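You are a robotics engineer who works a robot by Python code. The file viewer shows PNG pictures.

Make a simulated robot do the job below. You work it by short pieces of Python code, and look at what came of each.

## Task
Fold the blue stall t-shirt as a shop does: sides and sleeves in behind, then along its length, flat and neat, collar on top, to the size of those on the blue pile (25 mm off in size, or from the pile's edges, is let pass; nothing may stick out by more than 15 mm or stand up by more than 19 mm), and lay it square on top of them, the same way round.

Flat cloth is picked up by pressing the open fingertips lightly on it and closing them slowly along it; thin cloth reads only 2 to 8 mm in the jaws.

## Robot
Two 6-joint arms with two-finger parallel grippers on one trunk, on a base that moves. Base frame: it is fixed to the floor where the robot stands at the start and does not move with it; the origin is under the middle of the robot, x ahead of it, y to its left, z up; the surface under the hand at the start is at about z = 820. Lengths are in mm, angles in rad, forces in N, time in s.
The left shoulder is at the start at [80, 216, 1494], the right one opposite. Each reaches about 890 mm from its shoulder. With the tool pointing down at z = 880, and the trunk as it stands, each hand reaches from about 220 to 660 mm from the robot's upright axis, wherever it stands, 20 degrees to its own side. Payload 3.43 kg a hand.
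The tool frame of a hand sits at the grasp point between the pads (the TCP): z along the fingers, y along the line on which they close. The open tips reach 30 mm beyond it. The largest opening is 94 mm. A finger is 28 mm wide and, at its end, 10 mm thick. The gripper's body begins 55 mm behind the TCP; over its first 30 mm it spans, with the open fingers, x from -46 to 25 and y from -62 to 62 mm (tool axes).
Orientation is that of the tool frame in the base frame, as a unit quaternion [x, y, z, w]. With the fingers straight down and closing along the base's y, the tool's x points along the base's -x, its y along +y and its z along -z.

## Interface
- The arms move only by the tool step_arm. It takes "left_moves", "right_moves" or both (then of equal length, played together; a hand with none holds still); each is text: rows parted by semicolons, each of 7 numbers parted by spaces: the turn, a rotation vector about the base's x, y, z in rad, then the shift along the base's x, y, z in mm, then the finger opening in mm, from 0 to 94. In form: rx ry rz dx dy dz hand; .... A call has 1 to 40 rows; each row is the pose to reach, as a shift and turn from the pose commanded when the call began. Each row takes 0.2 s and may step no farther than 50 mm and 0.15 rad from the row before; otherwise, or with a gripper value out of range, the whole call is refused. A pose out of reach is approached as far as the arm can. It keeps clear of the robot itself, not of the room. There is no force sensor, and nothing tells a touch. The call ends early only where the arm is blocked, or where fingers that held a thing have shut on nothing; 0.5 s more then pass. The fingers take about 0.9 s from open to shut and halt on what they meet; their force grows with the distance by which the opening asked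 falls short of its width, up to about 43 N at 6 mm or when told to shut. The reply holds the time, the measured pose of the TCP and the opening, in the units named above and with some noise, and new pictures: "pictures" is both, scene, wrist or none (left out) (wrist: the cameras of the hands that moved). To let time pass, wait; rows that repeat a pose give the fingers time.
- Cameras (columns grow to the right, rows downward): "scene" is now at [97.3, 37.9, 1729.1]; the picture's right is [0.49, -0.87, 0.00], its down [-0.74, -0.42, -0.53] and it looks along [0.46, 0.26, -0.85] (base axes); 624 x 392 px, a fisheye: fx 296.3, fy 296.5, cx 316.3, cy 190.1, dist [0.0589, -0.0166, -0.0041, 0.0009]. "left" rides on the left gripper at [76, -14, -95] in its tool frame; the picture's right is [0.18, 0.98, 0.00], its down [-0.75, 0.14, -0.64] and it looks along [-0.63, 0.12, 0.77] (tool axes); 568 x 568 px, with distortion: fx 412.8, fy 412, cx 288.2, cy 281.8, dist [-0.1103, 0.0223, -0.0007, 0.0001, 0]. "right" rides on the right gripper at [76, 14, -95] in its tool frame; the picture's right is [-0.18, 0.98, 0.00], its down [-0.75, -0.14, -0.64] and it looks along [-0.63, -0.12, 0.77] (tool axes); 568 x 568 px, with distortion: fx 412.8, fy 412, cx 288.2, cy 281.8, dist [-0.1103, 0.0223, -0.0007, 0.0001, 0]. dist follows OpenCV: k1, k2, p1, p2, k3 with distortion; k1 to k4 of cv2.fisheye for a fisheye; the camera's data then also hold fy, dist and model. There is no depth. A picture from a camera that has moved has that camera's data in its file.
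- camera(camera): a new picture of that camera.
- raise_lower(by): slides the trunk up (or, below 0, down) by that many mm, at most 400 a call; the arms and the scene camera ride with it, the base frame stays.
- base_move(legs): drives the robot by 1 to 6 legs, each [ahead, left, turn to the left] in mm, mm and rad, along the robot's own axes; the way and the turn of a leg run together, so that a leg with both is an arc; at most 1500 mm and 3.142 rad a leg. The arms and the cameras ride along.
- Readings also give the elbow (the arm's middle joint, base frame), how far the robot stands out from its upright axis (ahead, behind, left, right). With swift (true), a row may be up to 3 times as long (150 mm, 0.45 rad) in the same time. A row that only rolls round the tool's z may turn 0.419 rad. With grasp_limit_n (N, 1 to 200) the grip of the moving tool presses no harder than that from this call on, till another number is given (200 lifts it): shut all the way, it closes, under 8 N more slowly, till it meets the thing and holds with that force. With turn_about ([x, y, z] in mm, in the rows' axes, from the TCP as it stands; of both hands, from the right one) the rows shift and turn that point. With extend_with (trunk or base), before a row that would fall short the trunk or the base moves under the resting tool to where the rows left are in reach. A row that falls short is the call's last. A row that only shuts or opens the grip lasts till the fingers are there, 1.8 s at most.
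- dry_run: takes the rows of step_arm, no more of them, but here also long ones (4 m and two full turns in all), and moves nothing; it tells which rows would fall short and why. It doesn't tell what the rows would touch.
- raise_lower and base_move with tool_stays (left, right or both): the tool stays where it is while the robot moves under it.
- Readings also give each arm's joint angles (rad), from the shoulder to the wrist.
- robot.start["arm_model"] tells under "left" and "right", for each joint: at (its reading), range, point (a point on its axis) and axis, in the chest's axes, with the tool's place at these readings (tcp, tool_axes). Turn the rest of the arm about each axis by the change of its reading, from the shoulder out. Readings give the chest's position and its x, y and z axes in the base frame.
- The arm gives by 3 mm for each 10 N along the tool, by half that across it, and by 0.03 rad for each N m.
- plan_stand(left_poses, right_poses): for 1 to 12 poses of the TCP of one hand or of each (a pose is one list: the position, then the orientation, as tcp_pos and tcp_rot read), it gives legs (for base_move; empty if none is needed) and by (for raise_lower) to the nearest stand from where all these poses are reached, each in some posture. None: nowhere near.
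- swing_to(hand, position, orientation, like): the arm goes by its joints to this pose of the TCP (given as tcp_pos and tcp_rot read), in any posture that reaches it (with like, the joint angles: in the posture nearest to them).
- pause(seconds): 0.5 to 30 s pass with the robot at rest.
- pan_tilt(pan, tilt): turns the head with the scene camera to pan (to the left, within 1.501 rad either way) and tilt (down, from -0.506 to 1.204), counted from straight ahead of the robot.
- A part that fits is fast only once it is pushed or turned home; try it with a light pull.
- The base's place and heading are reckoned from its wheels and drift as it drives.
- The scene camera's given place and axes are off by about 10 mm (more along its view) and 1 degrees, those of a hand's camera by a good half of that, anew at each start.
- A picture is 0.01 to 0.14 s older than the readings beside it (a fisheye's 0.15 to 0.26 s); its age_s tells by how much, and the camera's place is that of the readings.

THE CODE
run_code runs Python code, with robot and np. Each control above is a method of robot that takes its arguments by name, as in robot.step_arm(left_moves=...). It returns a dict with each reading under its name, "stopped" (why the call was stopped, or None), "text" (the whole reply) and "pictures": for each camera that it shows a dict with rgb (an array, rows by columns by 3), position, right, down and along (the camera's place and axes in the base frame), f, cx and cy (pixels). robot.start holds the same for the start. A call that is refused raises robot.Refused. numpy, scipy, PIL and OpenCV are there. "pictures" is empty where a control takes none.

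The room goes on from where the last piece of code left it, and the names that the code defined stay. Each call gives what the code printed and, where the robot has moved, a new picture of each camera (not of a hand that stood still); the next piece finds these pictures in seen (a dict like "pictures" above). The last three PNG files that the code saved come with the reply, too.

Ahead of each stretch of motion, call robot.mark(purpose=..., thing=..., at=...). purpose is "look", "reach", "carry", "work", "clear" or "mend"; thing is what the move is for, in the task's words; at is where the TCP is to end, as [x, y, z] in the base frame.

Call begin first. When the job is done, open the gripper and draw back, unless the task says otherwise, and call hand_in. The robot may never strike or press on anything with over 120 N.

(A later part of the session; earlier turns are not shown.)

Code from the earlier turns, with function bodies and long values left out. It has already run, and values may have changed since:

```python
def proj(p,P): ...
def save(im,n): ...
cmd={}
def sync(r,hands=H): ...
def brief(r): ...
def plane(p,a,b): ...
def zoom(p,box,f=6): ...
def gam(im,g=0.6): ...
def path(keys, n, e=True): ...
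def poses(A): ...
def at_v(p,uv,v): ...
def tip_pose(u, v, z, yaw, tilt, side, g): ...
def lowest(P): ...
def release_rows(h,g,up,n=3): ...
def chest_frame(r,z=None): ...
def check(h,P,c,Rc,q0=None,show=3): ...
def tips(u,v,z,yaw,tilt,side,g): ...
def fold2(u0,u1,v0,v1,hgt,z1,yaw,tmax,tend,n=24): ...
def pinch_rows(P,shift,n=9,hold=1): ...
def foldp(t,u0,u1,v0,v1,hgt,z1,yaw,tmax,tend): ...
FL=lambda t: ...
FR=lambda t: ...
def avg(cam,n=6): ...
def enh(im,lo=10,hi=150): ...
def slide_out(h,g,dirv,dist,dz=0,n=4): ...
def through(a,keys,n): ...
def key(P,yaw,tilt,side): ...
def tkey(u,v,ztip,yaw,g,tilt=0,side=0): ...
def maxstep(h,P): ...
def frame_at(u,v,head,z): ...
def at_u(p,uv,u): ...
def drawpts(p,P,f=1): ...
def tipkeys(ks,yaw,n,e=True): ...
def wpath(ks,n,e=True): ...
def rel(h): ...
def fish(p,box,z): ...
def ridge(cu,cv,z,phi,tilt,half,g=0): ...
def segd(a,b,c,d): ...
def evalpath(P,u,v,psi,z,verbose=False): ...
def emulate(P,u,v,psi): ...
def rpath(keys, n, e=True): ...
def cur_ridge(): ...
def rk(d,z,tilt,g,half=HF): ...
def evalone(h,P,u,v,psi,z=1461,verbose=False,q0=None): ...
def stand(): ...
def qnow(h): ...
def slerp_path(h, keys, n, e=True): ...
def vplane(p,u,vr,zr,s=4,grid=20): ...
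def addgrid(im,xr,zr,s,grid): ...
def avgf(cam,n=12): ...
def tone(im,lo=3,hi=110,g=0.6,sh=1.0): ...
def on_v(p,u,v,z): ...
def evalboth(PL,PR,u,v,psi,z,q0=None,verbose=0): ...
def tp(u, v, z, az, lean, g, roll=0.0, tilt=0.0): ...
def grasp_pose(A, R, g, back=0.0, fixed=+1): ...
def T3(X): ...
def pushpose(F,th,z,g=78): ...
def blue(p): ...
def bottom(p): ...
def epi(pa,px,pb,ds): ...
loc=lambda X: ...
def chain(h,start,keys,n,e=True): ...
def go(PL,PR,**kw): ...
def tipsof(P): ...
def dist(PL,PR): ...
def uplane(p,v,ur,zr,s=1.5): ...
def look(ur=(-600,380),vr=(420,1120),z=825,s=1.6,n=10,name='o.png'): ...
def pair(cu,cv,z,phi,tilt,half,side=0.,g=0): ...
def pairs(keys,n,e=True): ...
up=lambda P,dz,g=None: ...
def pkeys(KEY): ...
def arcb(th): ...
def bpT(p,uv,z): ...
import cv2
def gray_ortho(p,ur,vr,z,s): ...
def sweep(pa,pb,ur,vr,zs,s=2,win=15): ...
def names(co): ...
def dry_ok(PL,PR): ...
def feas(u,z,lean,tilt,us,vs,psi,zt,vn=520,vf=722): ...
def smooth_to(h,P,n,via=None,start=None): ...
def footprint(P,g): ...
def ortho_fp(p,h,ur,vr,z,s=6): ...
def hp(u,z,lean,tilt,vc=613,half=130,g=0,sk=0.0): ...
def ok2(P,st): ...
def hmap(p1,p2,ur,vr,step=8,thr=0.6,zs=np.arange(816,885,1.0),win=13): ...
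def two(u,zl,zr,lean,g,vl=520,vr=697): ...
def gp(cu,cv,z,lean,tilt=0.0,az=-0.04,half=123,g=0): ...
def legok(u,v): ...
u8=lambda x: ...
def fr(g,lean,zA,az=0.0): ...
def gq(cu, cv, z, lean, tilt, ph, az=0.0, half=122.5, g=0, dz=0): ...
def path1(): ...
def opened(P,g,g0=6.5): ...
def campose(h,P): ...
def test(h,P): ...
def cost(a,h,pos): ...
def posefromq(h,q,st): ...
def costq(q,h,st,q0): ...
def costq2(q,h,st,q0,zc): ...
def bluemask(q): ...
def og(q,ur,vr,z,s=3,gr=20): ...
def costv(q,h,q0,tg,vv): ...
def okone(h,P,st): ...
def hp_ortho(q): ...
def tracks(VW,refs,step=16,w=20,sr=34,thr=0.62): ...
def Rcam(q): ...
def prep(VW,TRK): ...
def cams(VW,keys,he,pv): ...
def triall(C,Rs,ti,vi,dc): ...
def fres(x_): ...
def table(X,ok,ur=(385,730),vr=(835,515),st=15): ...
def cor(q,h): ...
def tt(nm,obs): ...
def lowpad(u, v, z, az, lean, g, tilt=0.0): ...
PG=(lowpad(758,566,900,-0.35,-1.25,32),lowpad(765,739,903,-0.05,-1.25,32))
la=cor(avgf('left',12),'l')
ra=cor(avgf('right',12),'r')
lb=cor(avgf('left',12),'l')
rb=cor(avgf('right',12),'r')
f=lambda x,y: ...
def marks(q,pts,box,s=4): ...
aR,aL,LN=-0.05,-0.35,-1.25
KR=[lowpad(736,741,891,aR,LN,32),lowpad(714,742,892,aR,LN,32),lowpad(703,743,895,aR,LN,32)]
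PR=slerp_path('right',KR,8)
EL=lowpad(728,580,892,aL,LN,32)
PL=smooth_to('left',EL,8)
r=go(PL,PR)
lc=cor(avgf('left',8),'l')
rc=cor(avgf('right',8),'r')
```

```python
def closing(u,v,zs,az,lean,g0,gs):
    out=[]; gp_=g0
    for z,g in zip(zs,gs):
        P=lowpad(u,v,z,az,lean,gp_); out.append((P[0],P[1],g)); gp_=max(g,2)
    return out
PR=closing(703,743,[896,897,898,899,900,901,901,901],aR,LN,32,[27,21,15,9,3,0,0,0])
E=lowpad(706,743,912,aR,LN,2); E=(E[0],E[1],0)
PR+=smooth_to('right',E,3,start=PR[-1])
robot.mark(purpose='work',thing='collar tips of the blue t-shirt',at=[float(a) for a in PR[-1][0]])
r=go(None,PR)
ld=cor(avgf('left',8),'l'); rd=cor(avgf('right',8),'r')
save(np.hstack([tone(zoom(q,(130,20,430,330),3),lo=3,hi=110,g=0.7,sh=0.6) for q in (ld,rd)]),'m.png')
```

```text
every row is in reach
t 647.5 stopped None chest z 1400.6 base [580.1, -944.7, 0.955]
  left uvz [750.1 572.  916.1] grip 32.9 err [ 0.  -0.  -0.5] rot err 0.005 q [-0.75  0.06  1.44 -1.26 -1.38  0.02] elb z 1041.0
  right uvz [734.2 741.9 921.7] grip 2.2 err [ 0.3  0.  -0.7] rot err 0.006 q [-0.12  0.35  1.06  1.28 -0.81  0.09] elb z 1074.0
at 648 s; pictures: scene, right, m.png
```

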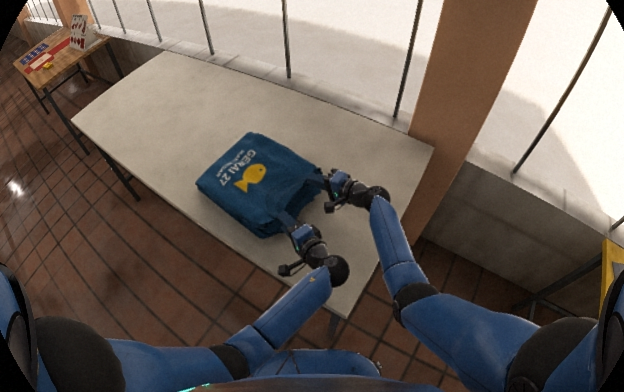

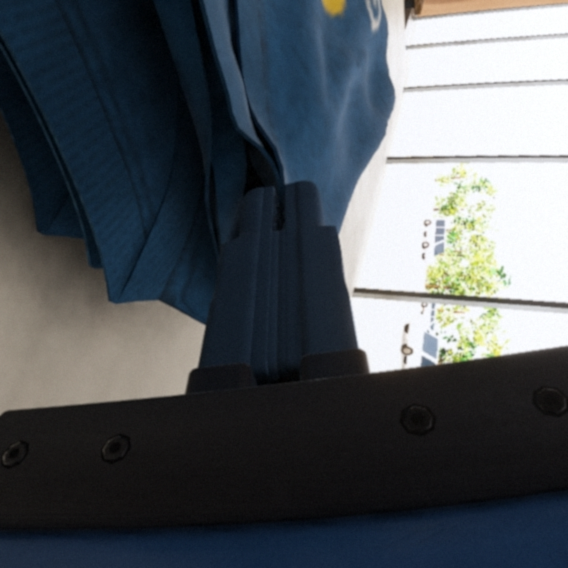

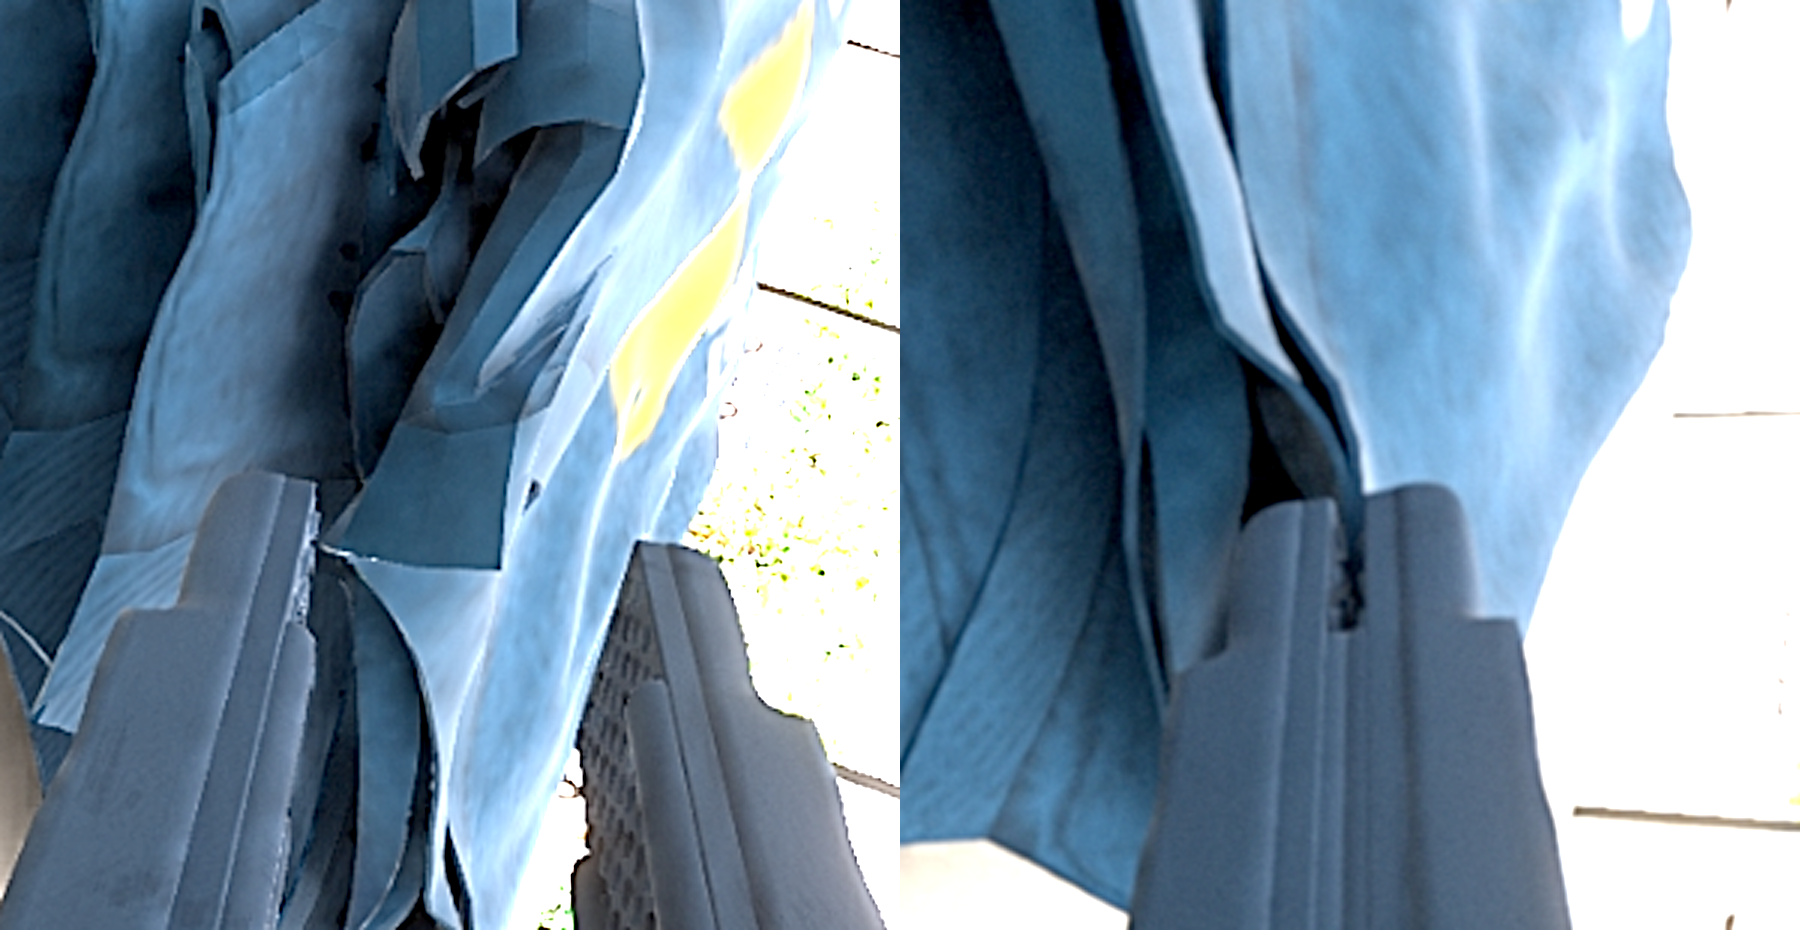

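```python
tt('near back corner',[(la,f(120,211)),(ld,(130+317/3,20+543/3))])
KL=[lowpad(719,584,888.8,aL,LN,32),lowpad(708,587,889.5,aL,LN,32),lowpad(696,589,893,aL,LN,32)]
PL=slerp_path('left',KL,8)
robot.mark(purpose='reach',thing='near collar tip of the blue t-shirt',at=[float(a) for a in PL[-1][0]])
r=go(PL,None)
le=cor(avgf('left',8),'l'); re_=cor(avgf('right',8),'r')
save(np.hstack([tone(zoom(q,(130,20,430,330),3),lo=3,hi=110,g=0.7,sh=0.6) for q in (le,re_)]),'m.png')
```

```text
near back corner [711.5 593.5 884.8] [0.2, 0.2]
every row is in reach
t 650.1 stopped None chest z 1400.6 base [580.1, -944.8, 0.955]
  left uvz [718.7 581.8 917.1] grip 33.1 err [ 1.  -0.4 -0.5] rot err 0.005 q [-0.67  0.08  1.42 -1.26 -1.3  -0.01] elb z 1042.0
  right uvz [734.1 741.7 921.3] grip 2.2 err [ 0.1  0.  -1.1] rot err 0.004 q [-0.12  0.35  1.06  1.28 -0.81  0.09] elb z 1074.0
at 650 s; pictures: scene, left, m.png
```

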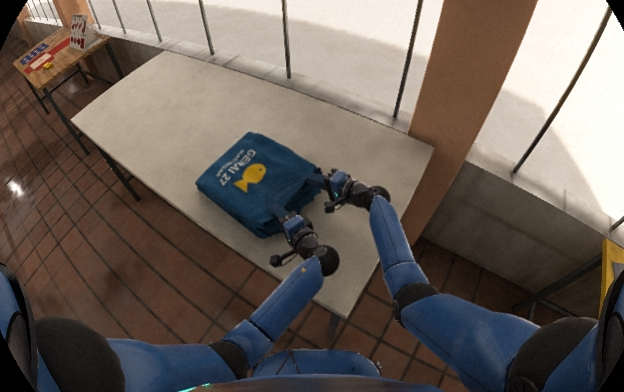

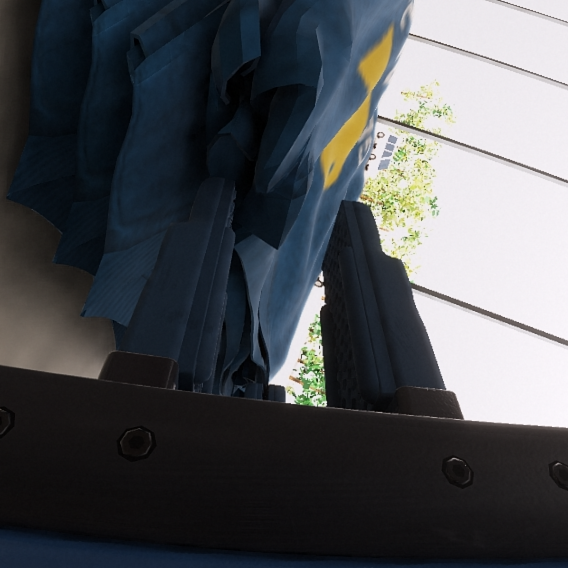

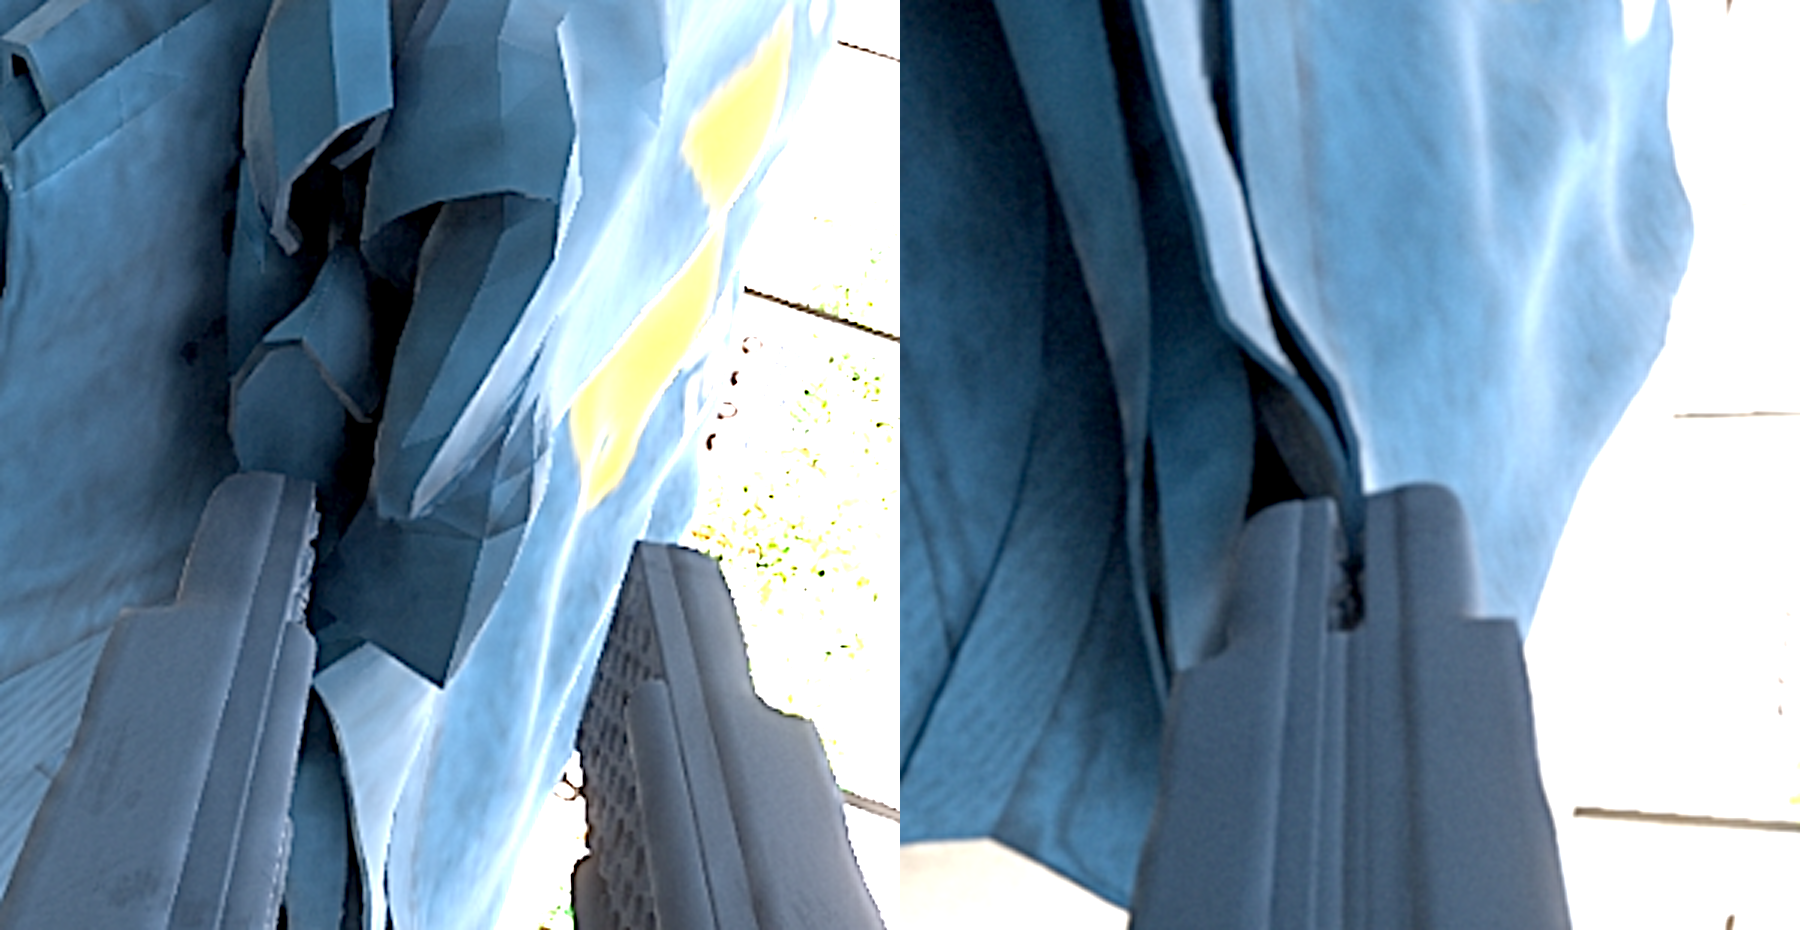

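```python
PL=[lowpad(694,589.7,895,aL,LN,32)]+closing(692.5,590,[897,898,899,900,901,902,902,902],aL,LN,32,[27,21,15,9,3,0,0,0])
robot.mark(purpose='work',thing='collar tips of the blue t-shirt',at=[float(a) for a in PL[-1][0]])
r=go(PL,None)
lf=cor(avgf('left',8),'l'); s0=avgf('scene',12)
save(np.hstack([tone(zoom(q,(130,20,430,330),3),lo=3,hi=110,g=0.7,sh=0.6) for q in (lf,)]),'m.png')
```

```text
every row is in reach
t 652.0 stopped None chest z 1400.6 base [580.1, -944.7, 0.955]
  left uvz [719.8 581.8 912.5] grip 2.7 err [ 1.6 -0.3  0.1] rot err 0.008 q [-0.67  0.08  1.41 -1.25 -1.3  -0.  ] elb z 1042.0
  right uvz [734.1 741.7 921.3] grip 2.2 err [ 0.1  0.  -1.1] rot err 0.004 q [-0.12  0.35  1.06  1.28 -0.81  0.09] elb z 1074.0
at 652 s; pictures: scene, left, m.png
```

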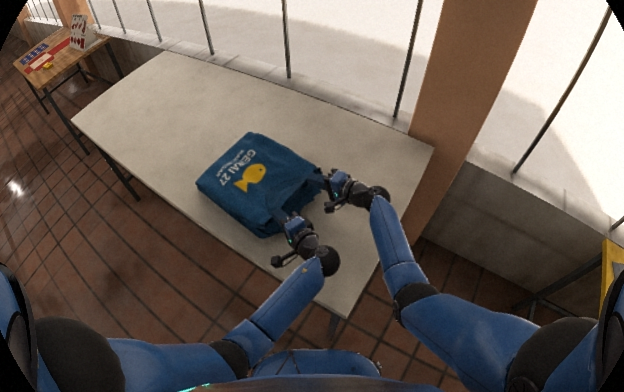

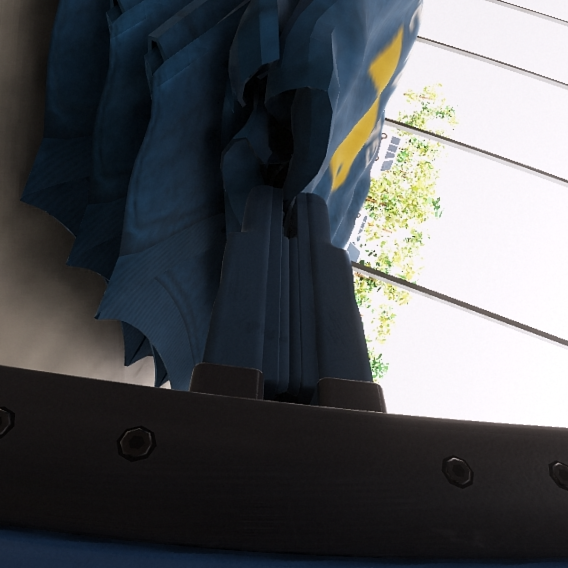

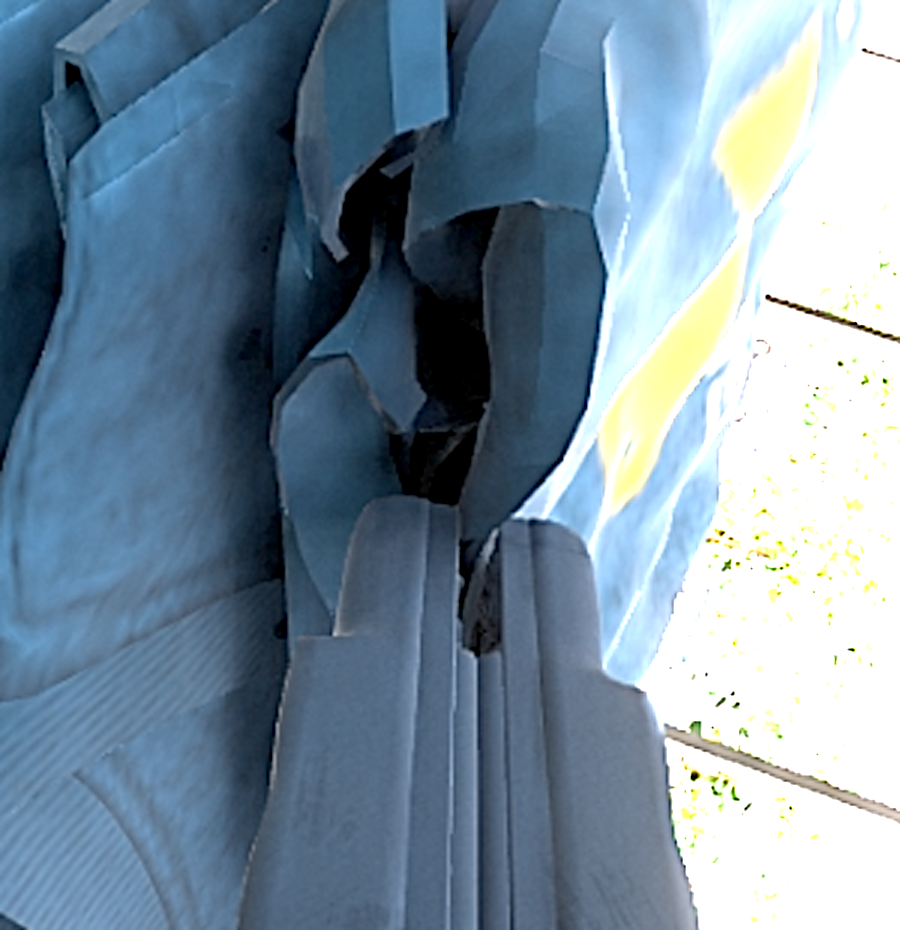

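```python
E=(tp(709,592,930,aL,LN,0),tp(718,745.5,933,aR,LN,0))
V_=(tp(695,590.5,922,aL,LN,0),tp(707,743.5,928,aR,LN,0))
PL=slerp_path('left',[V_[0],E[0]],7); PR=slerp_path('right',[V_[1],E[1]],7)
robot.mark(purpose='work',thing='top half of the blue t-shirt, drawn forward',at=[float(a) for a in PR[-1][0]])
r=go(PL,PR)
lg=cor(avgf('left',8),'l'); rg=cor(avgf('right',8),'r'); s1=avgf('scene',12)
save(np.hstack([tone(zoom(q,(60,0,430,380),2.4),lo=3,hi=110,g=0.7,sh=0.6) for q in (lg,rg)]),'m.png')
save(np.hstack([og(q,(350,780),(490,860),900,2,50) for q in (s0,s1)]),'o.png')
save(np.vstack([np.hstack([og(q,(640,770),(520,620),886,4,20) for q in (lb,lf,lg)]),np.hstack([og(q,(640,770),(730,830),886,4,20) for q in (rb,rd,rg)])]),'h.png')
```

```text
every row is in reach
t 653.8 stopped None chest z 1400.6 base [580.1, -944.7, 0.955]
  left uvz [736.2 583.1 938.8] grip 2.7 err [ 1.  -0.1 -0.7] rot err 0.008 q [-0.71  0.08  1.5  -1.23 -1.36 -0.07] elb z 1042.0
  right uvz [746.2 744.5 941.7] grip 2.2 err [ 0.4  0.4 -0.8] rot err 0.004 q [-0.1   0.32  1.18  1.21 -0.86  0.18] elb z 1068.0
at 654 s; pictures: scene, right, left, m.png, o.png, h.png
```

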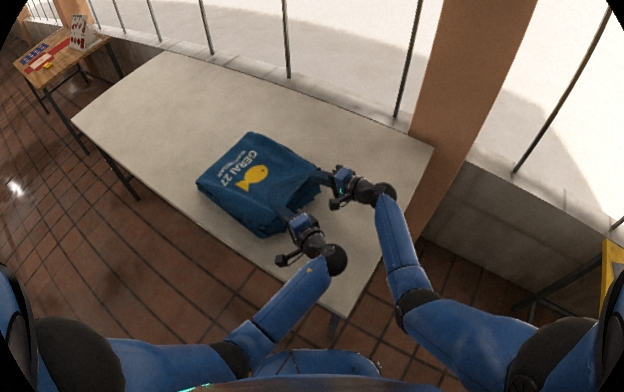

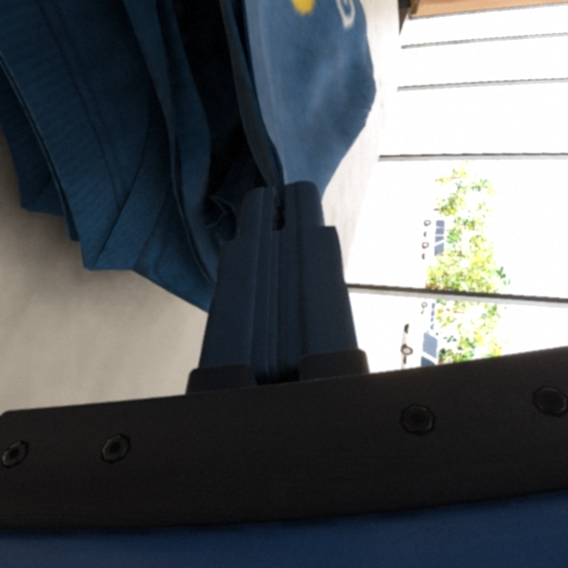

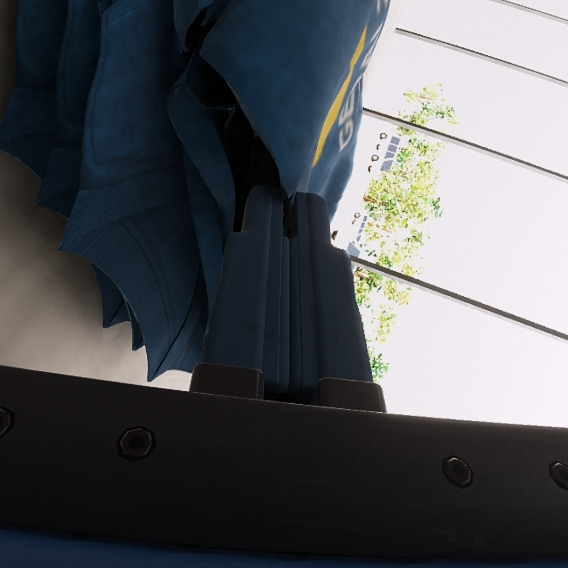

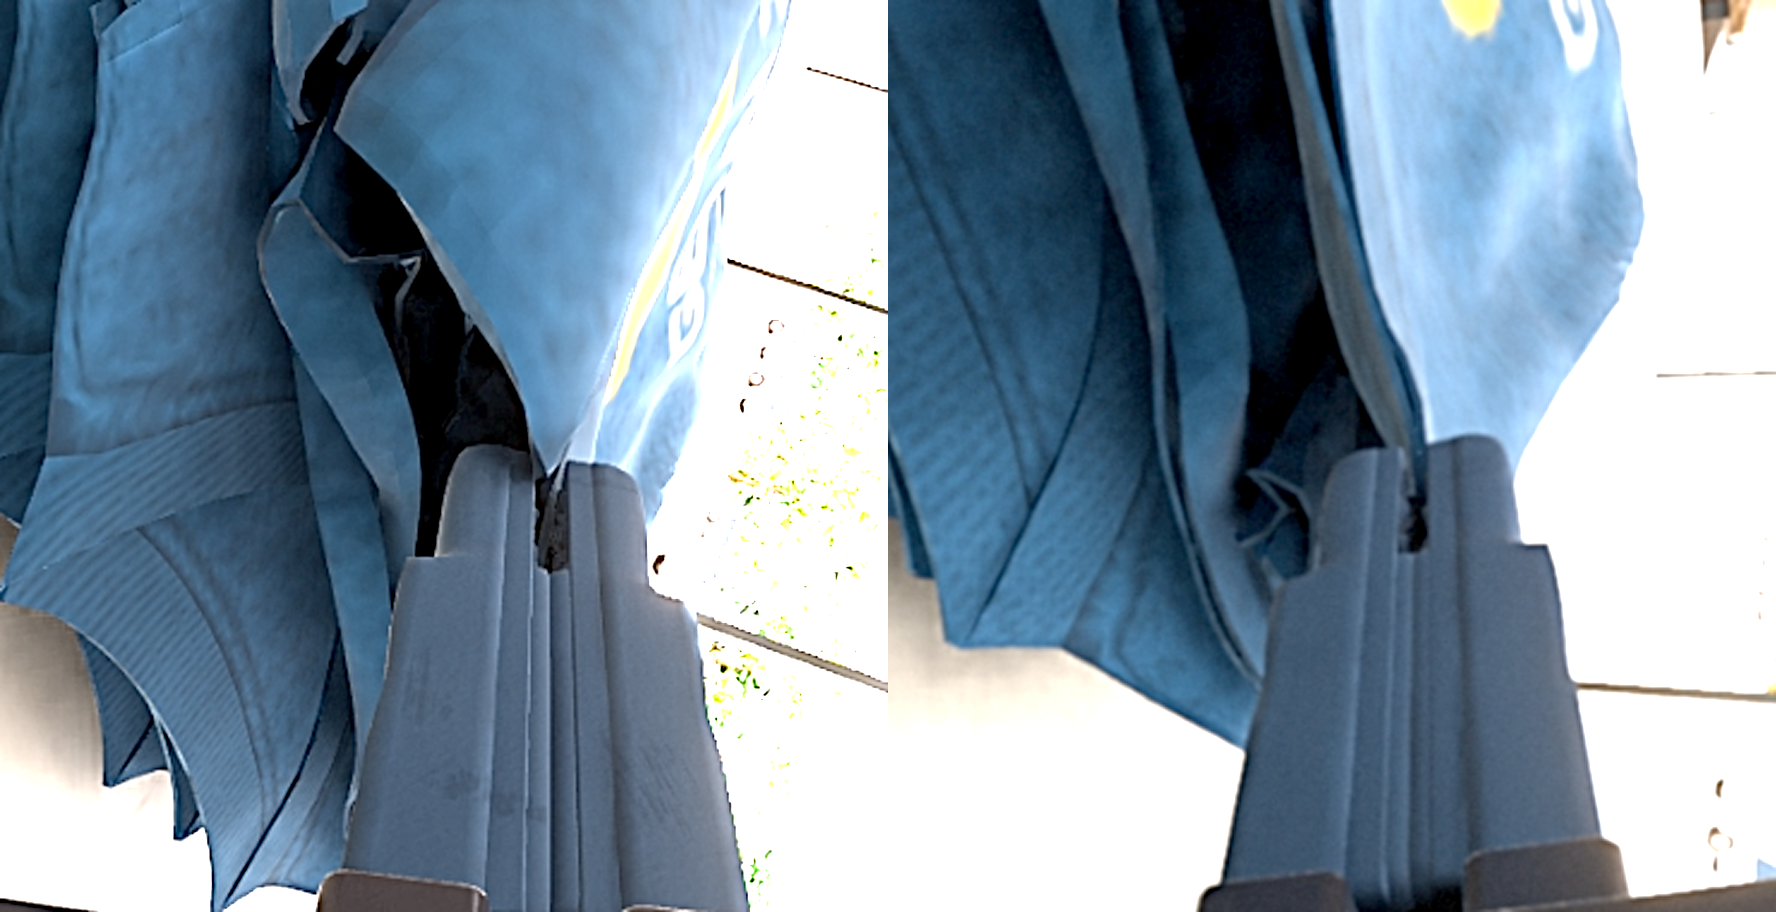

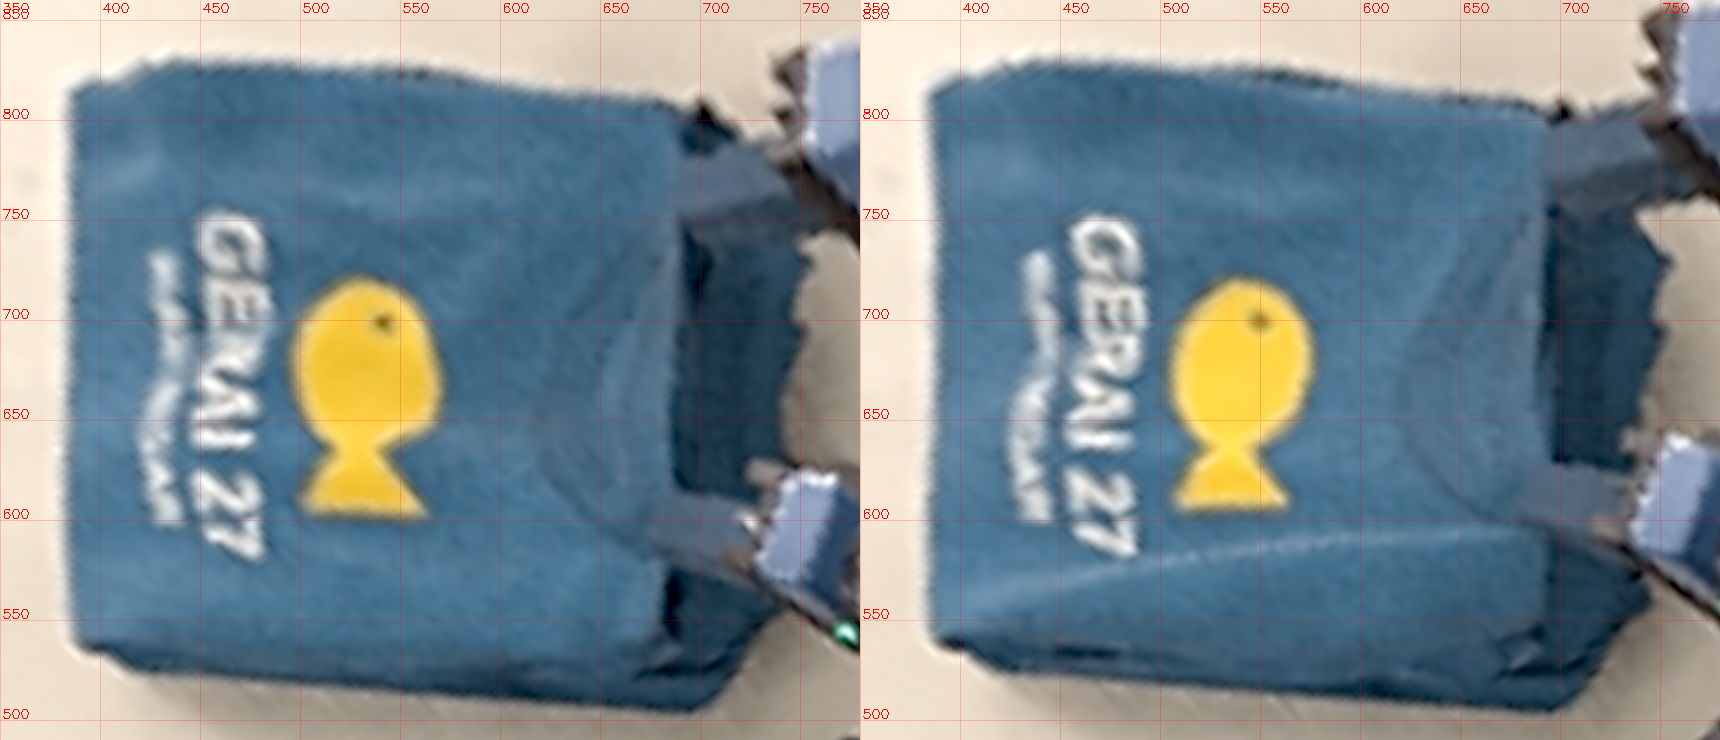

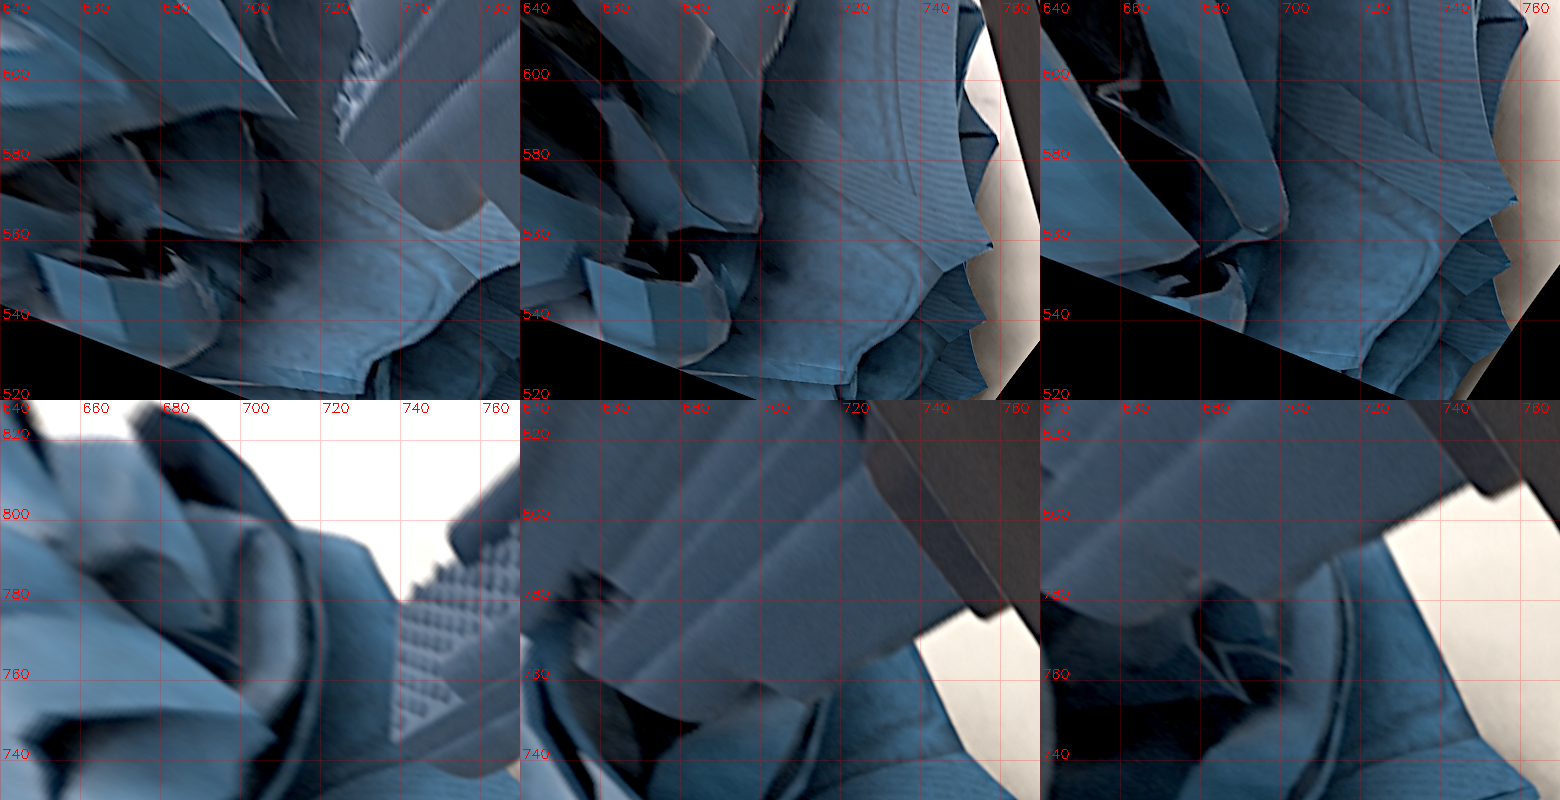

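```python
E=(tp(728,592,926,aL,LN,0),tp(734,746.5,928,aR,LN,0))
PL=smooth_to('left',E[0],7); PR=smooth_to('right',E[1],7)
robot.mark(purpose='work',thing='top half of the blue t-shirt, drawn forward',at=[float(a) for a in PR[-1][0]])
r=go(PL,PR)
lh=cor(avgf('left',8),'l'); rh=cor(avgf('right',8),'r'); s2=avgf('scene',12)
save(np.hstack([tone(zoom(q,(60,0,430,380),2.4),lo=3,hi=110,g=0.7,sh=0.6) for q in (lh,rh)]),'m.png')
save(np.hstack([og(q,(350,780),(490,860),900,2,50) for q in (s1,s2)]),'o.png')
save(np.vstack([np.hstack([og(q,(640,770),(520,620),886,4,20) for q in (lf,lg,lh)]),np.hstack([og(q,(640,770),(730,830),886,4,20) for q in (rb,rg,rh)])]),'h.png')
```

```text
every row is in reach
t 655.7 stopped None chest z 1400.6 base [580.1, -944.7, 0.955]
  left uvz [755.  582.8 935.6] grip 2.7 err [ 0.6 -0.   0.1] rot err 0.008 q [-0.76  0.09  1.48 -1.24 -1.41 -0.04] elb z 1043.0
  right uvz [762.1 745.1 937. ] grip 2.2 err [-0.1  0.4 -0.5] rot err 0.004 q [-0.07  0.29  1.2   1.22 -0.88  0.17] elb z 1064.0
at 658 s; pictures: scene, right, left, m.png, o.png, h.png
```

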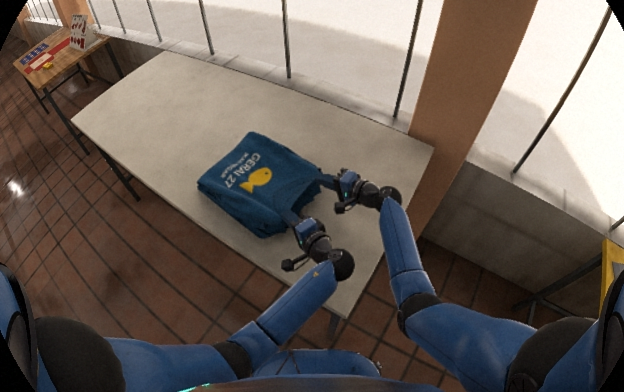

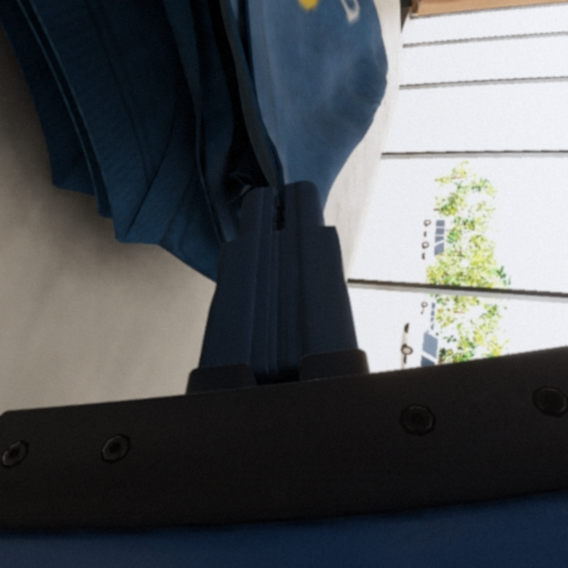

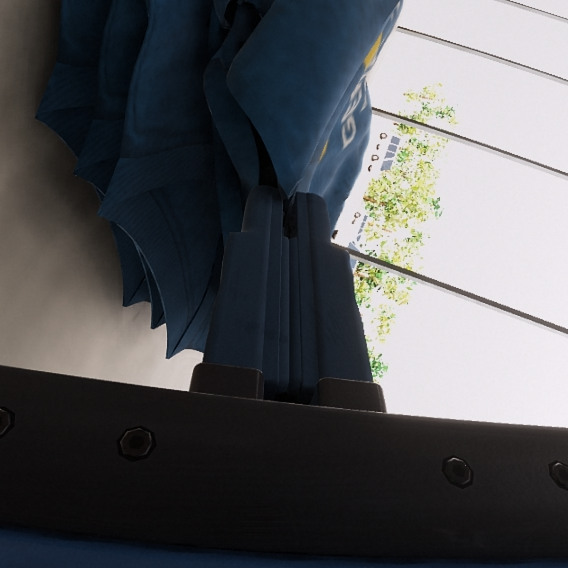

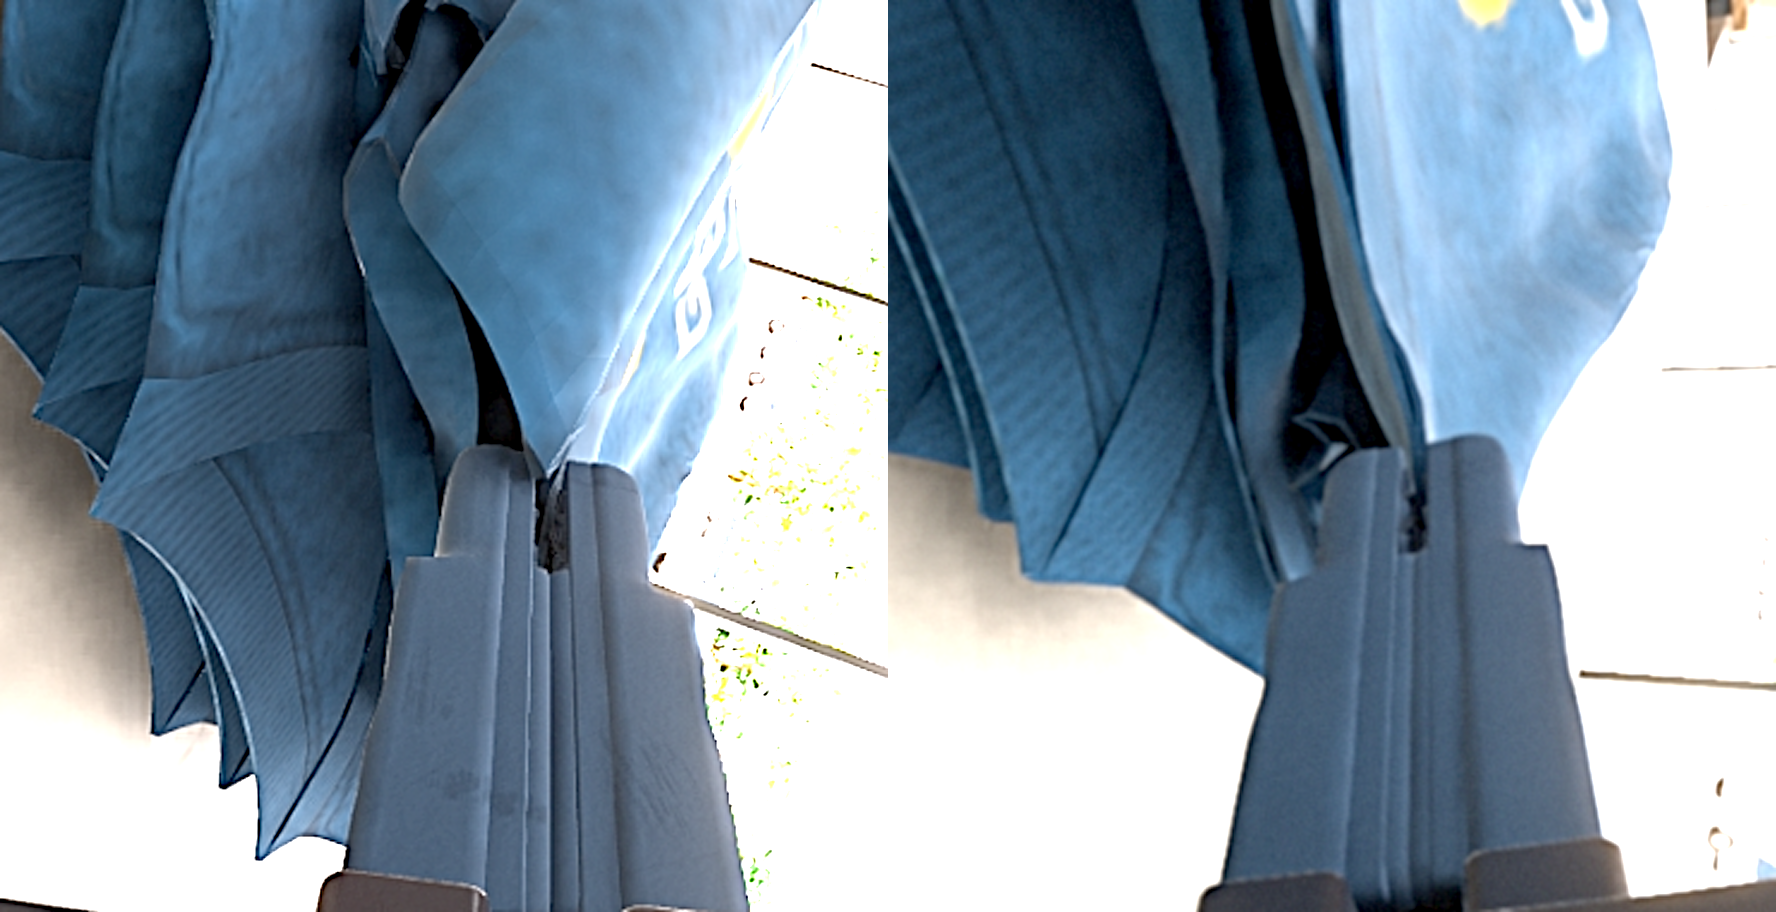

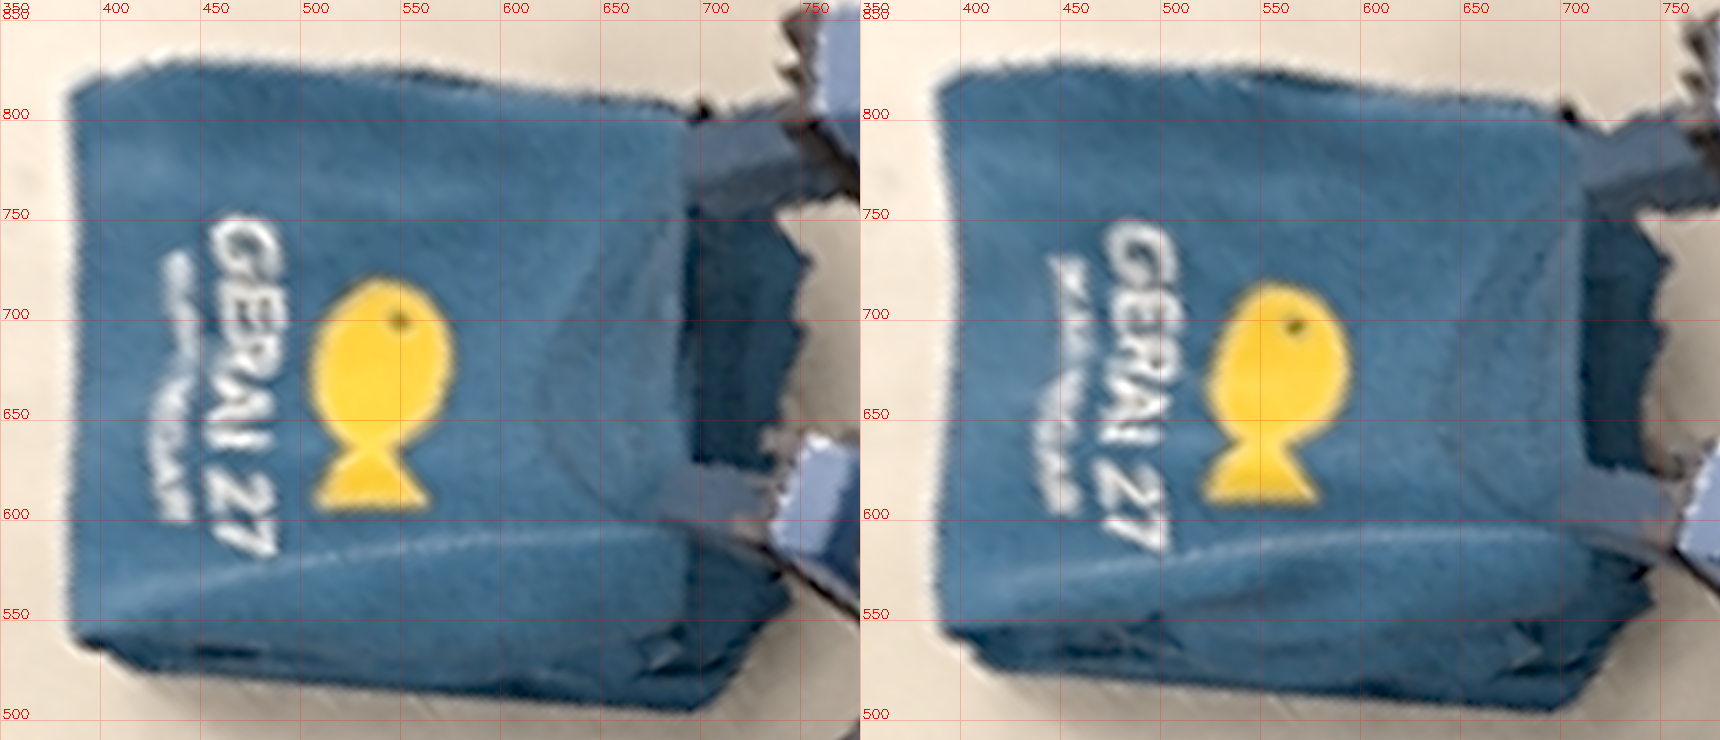

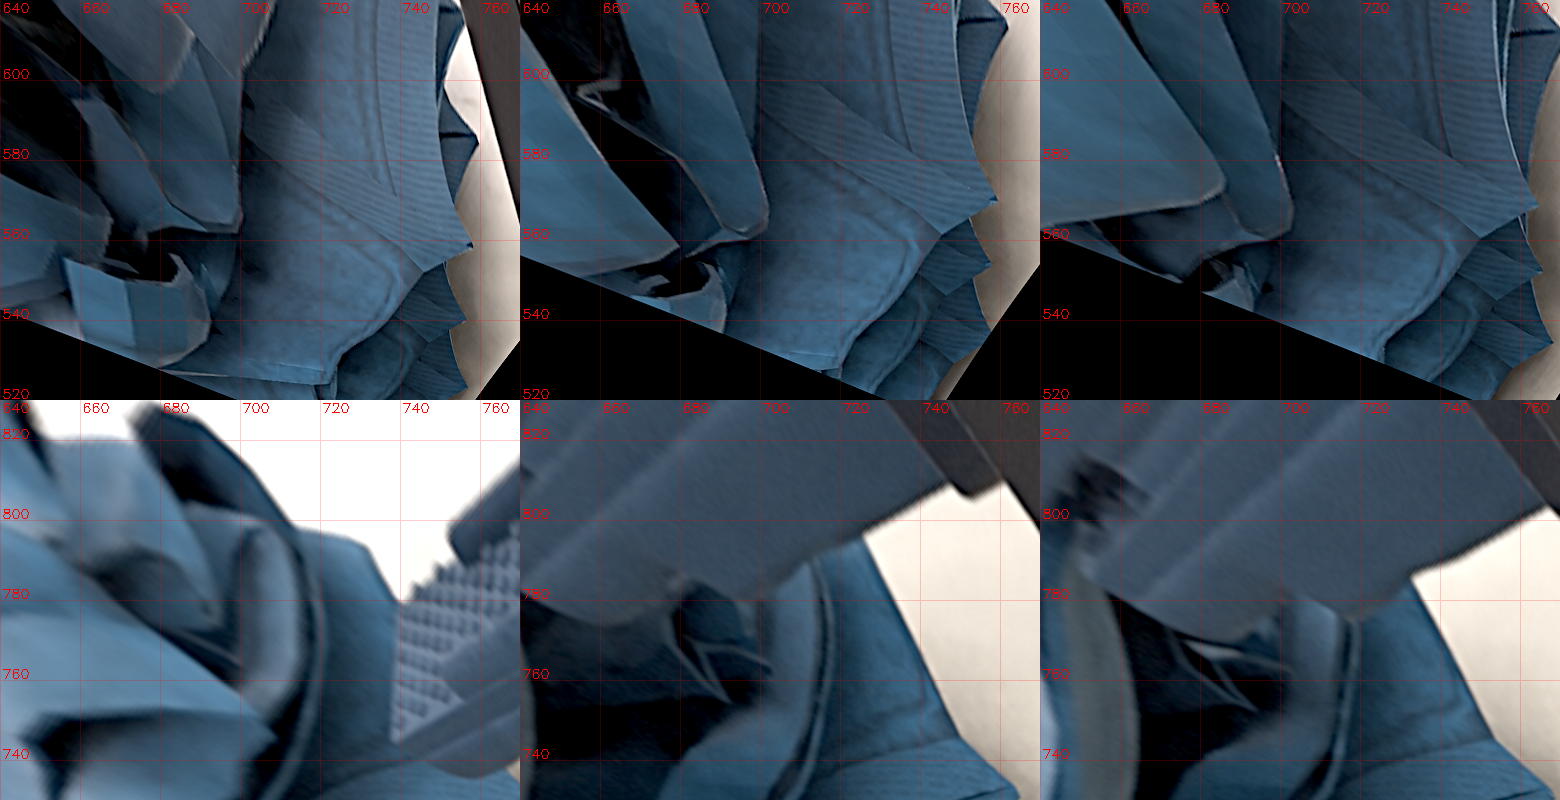

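```python
E=(tp(730,592.5,899,aL,LN,0),tp(735.5,746.5,899,aR,LN,0))
PL=smooth_to('left',E[0],7); PR=smooth_to('right',E[1],7)
robot.mark(purpose='work',thing='collar of the blue t-shirt, laid down',at=[float(a) for a in PR[-1][0]])
r=go(PL,PR)
li=cor(avgf('left',8),'l'); ri=cor(avgf('right',8),'r'); s3=avgf('scene',12)
save(np.hstack([tone(zoom(q,(60,0,430,380),2.4),lo=3,hi=110,g=0.7,sh=0.6) for q in (li,ri)]),'m.png')
save(np.hstack([og(q,(350,780),(490,860),900,2,50) for q in (s2,s3)]),'o.png')
```

```text
every row is in reach
t 659.9 stopped None chest z 1400.6 base [580.1, -944.7, 0.955]
  left uvz [756.7 583.8 908.2] grip 2.7 err [ 0.9  0.4 -0.3] rot err 0.008 q [-0.76  0.1   1.37 -1.26 -1.38  0.05] elb z 1044.0
  right uvz [763.4 745.5 907.8] grip 2.2 err [ 0.1  0.6 -0.7] rot err 0.006 q [-0.07  0.31  1.07  1.31 -0.86  0.04] elb z 1068.0
at 662 s; pictures: scene, right, left, m.png, o.png
```

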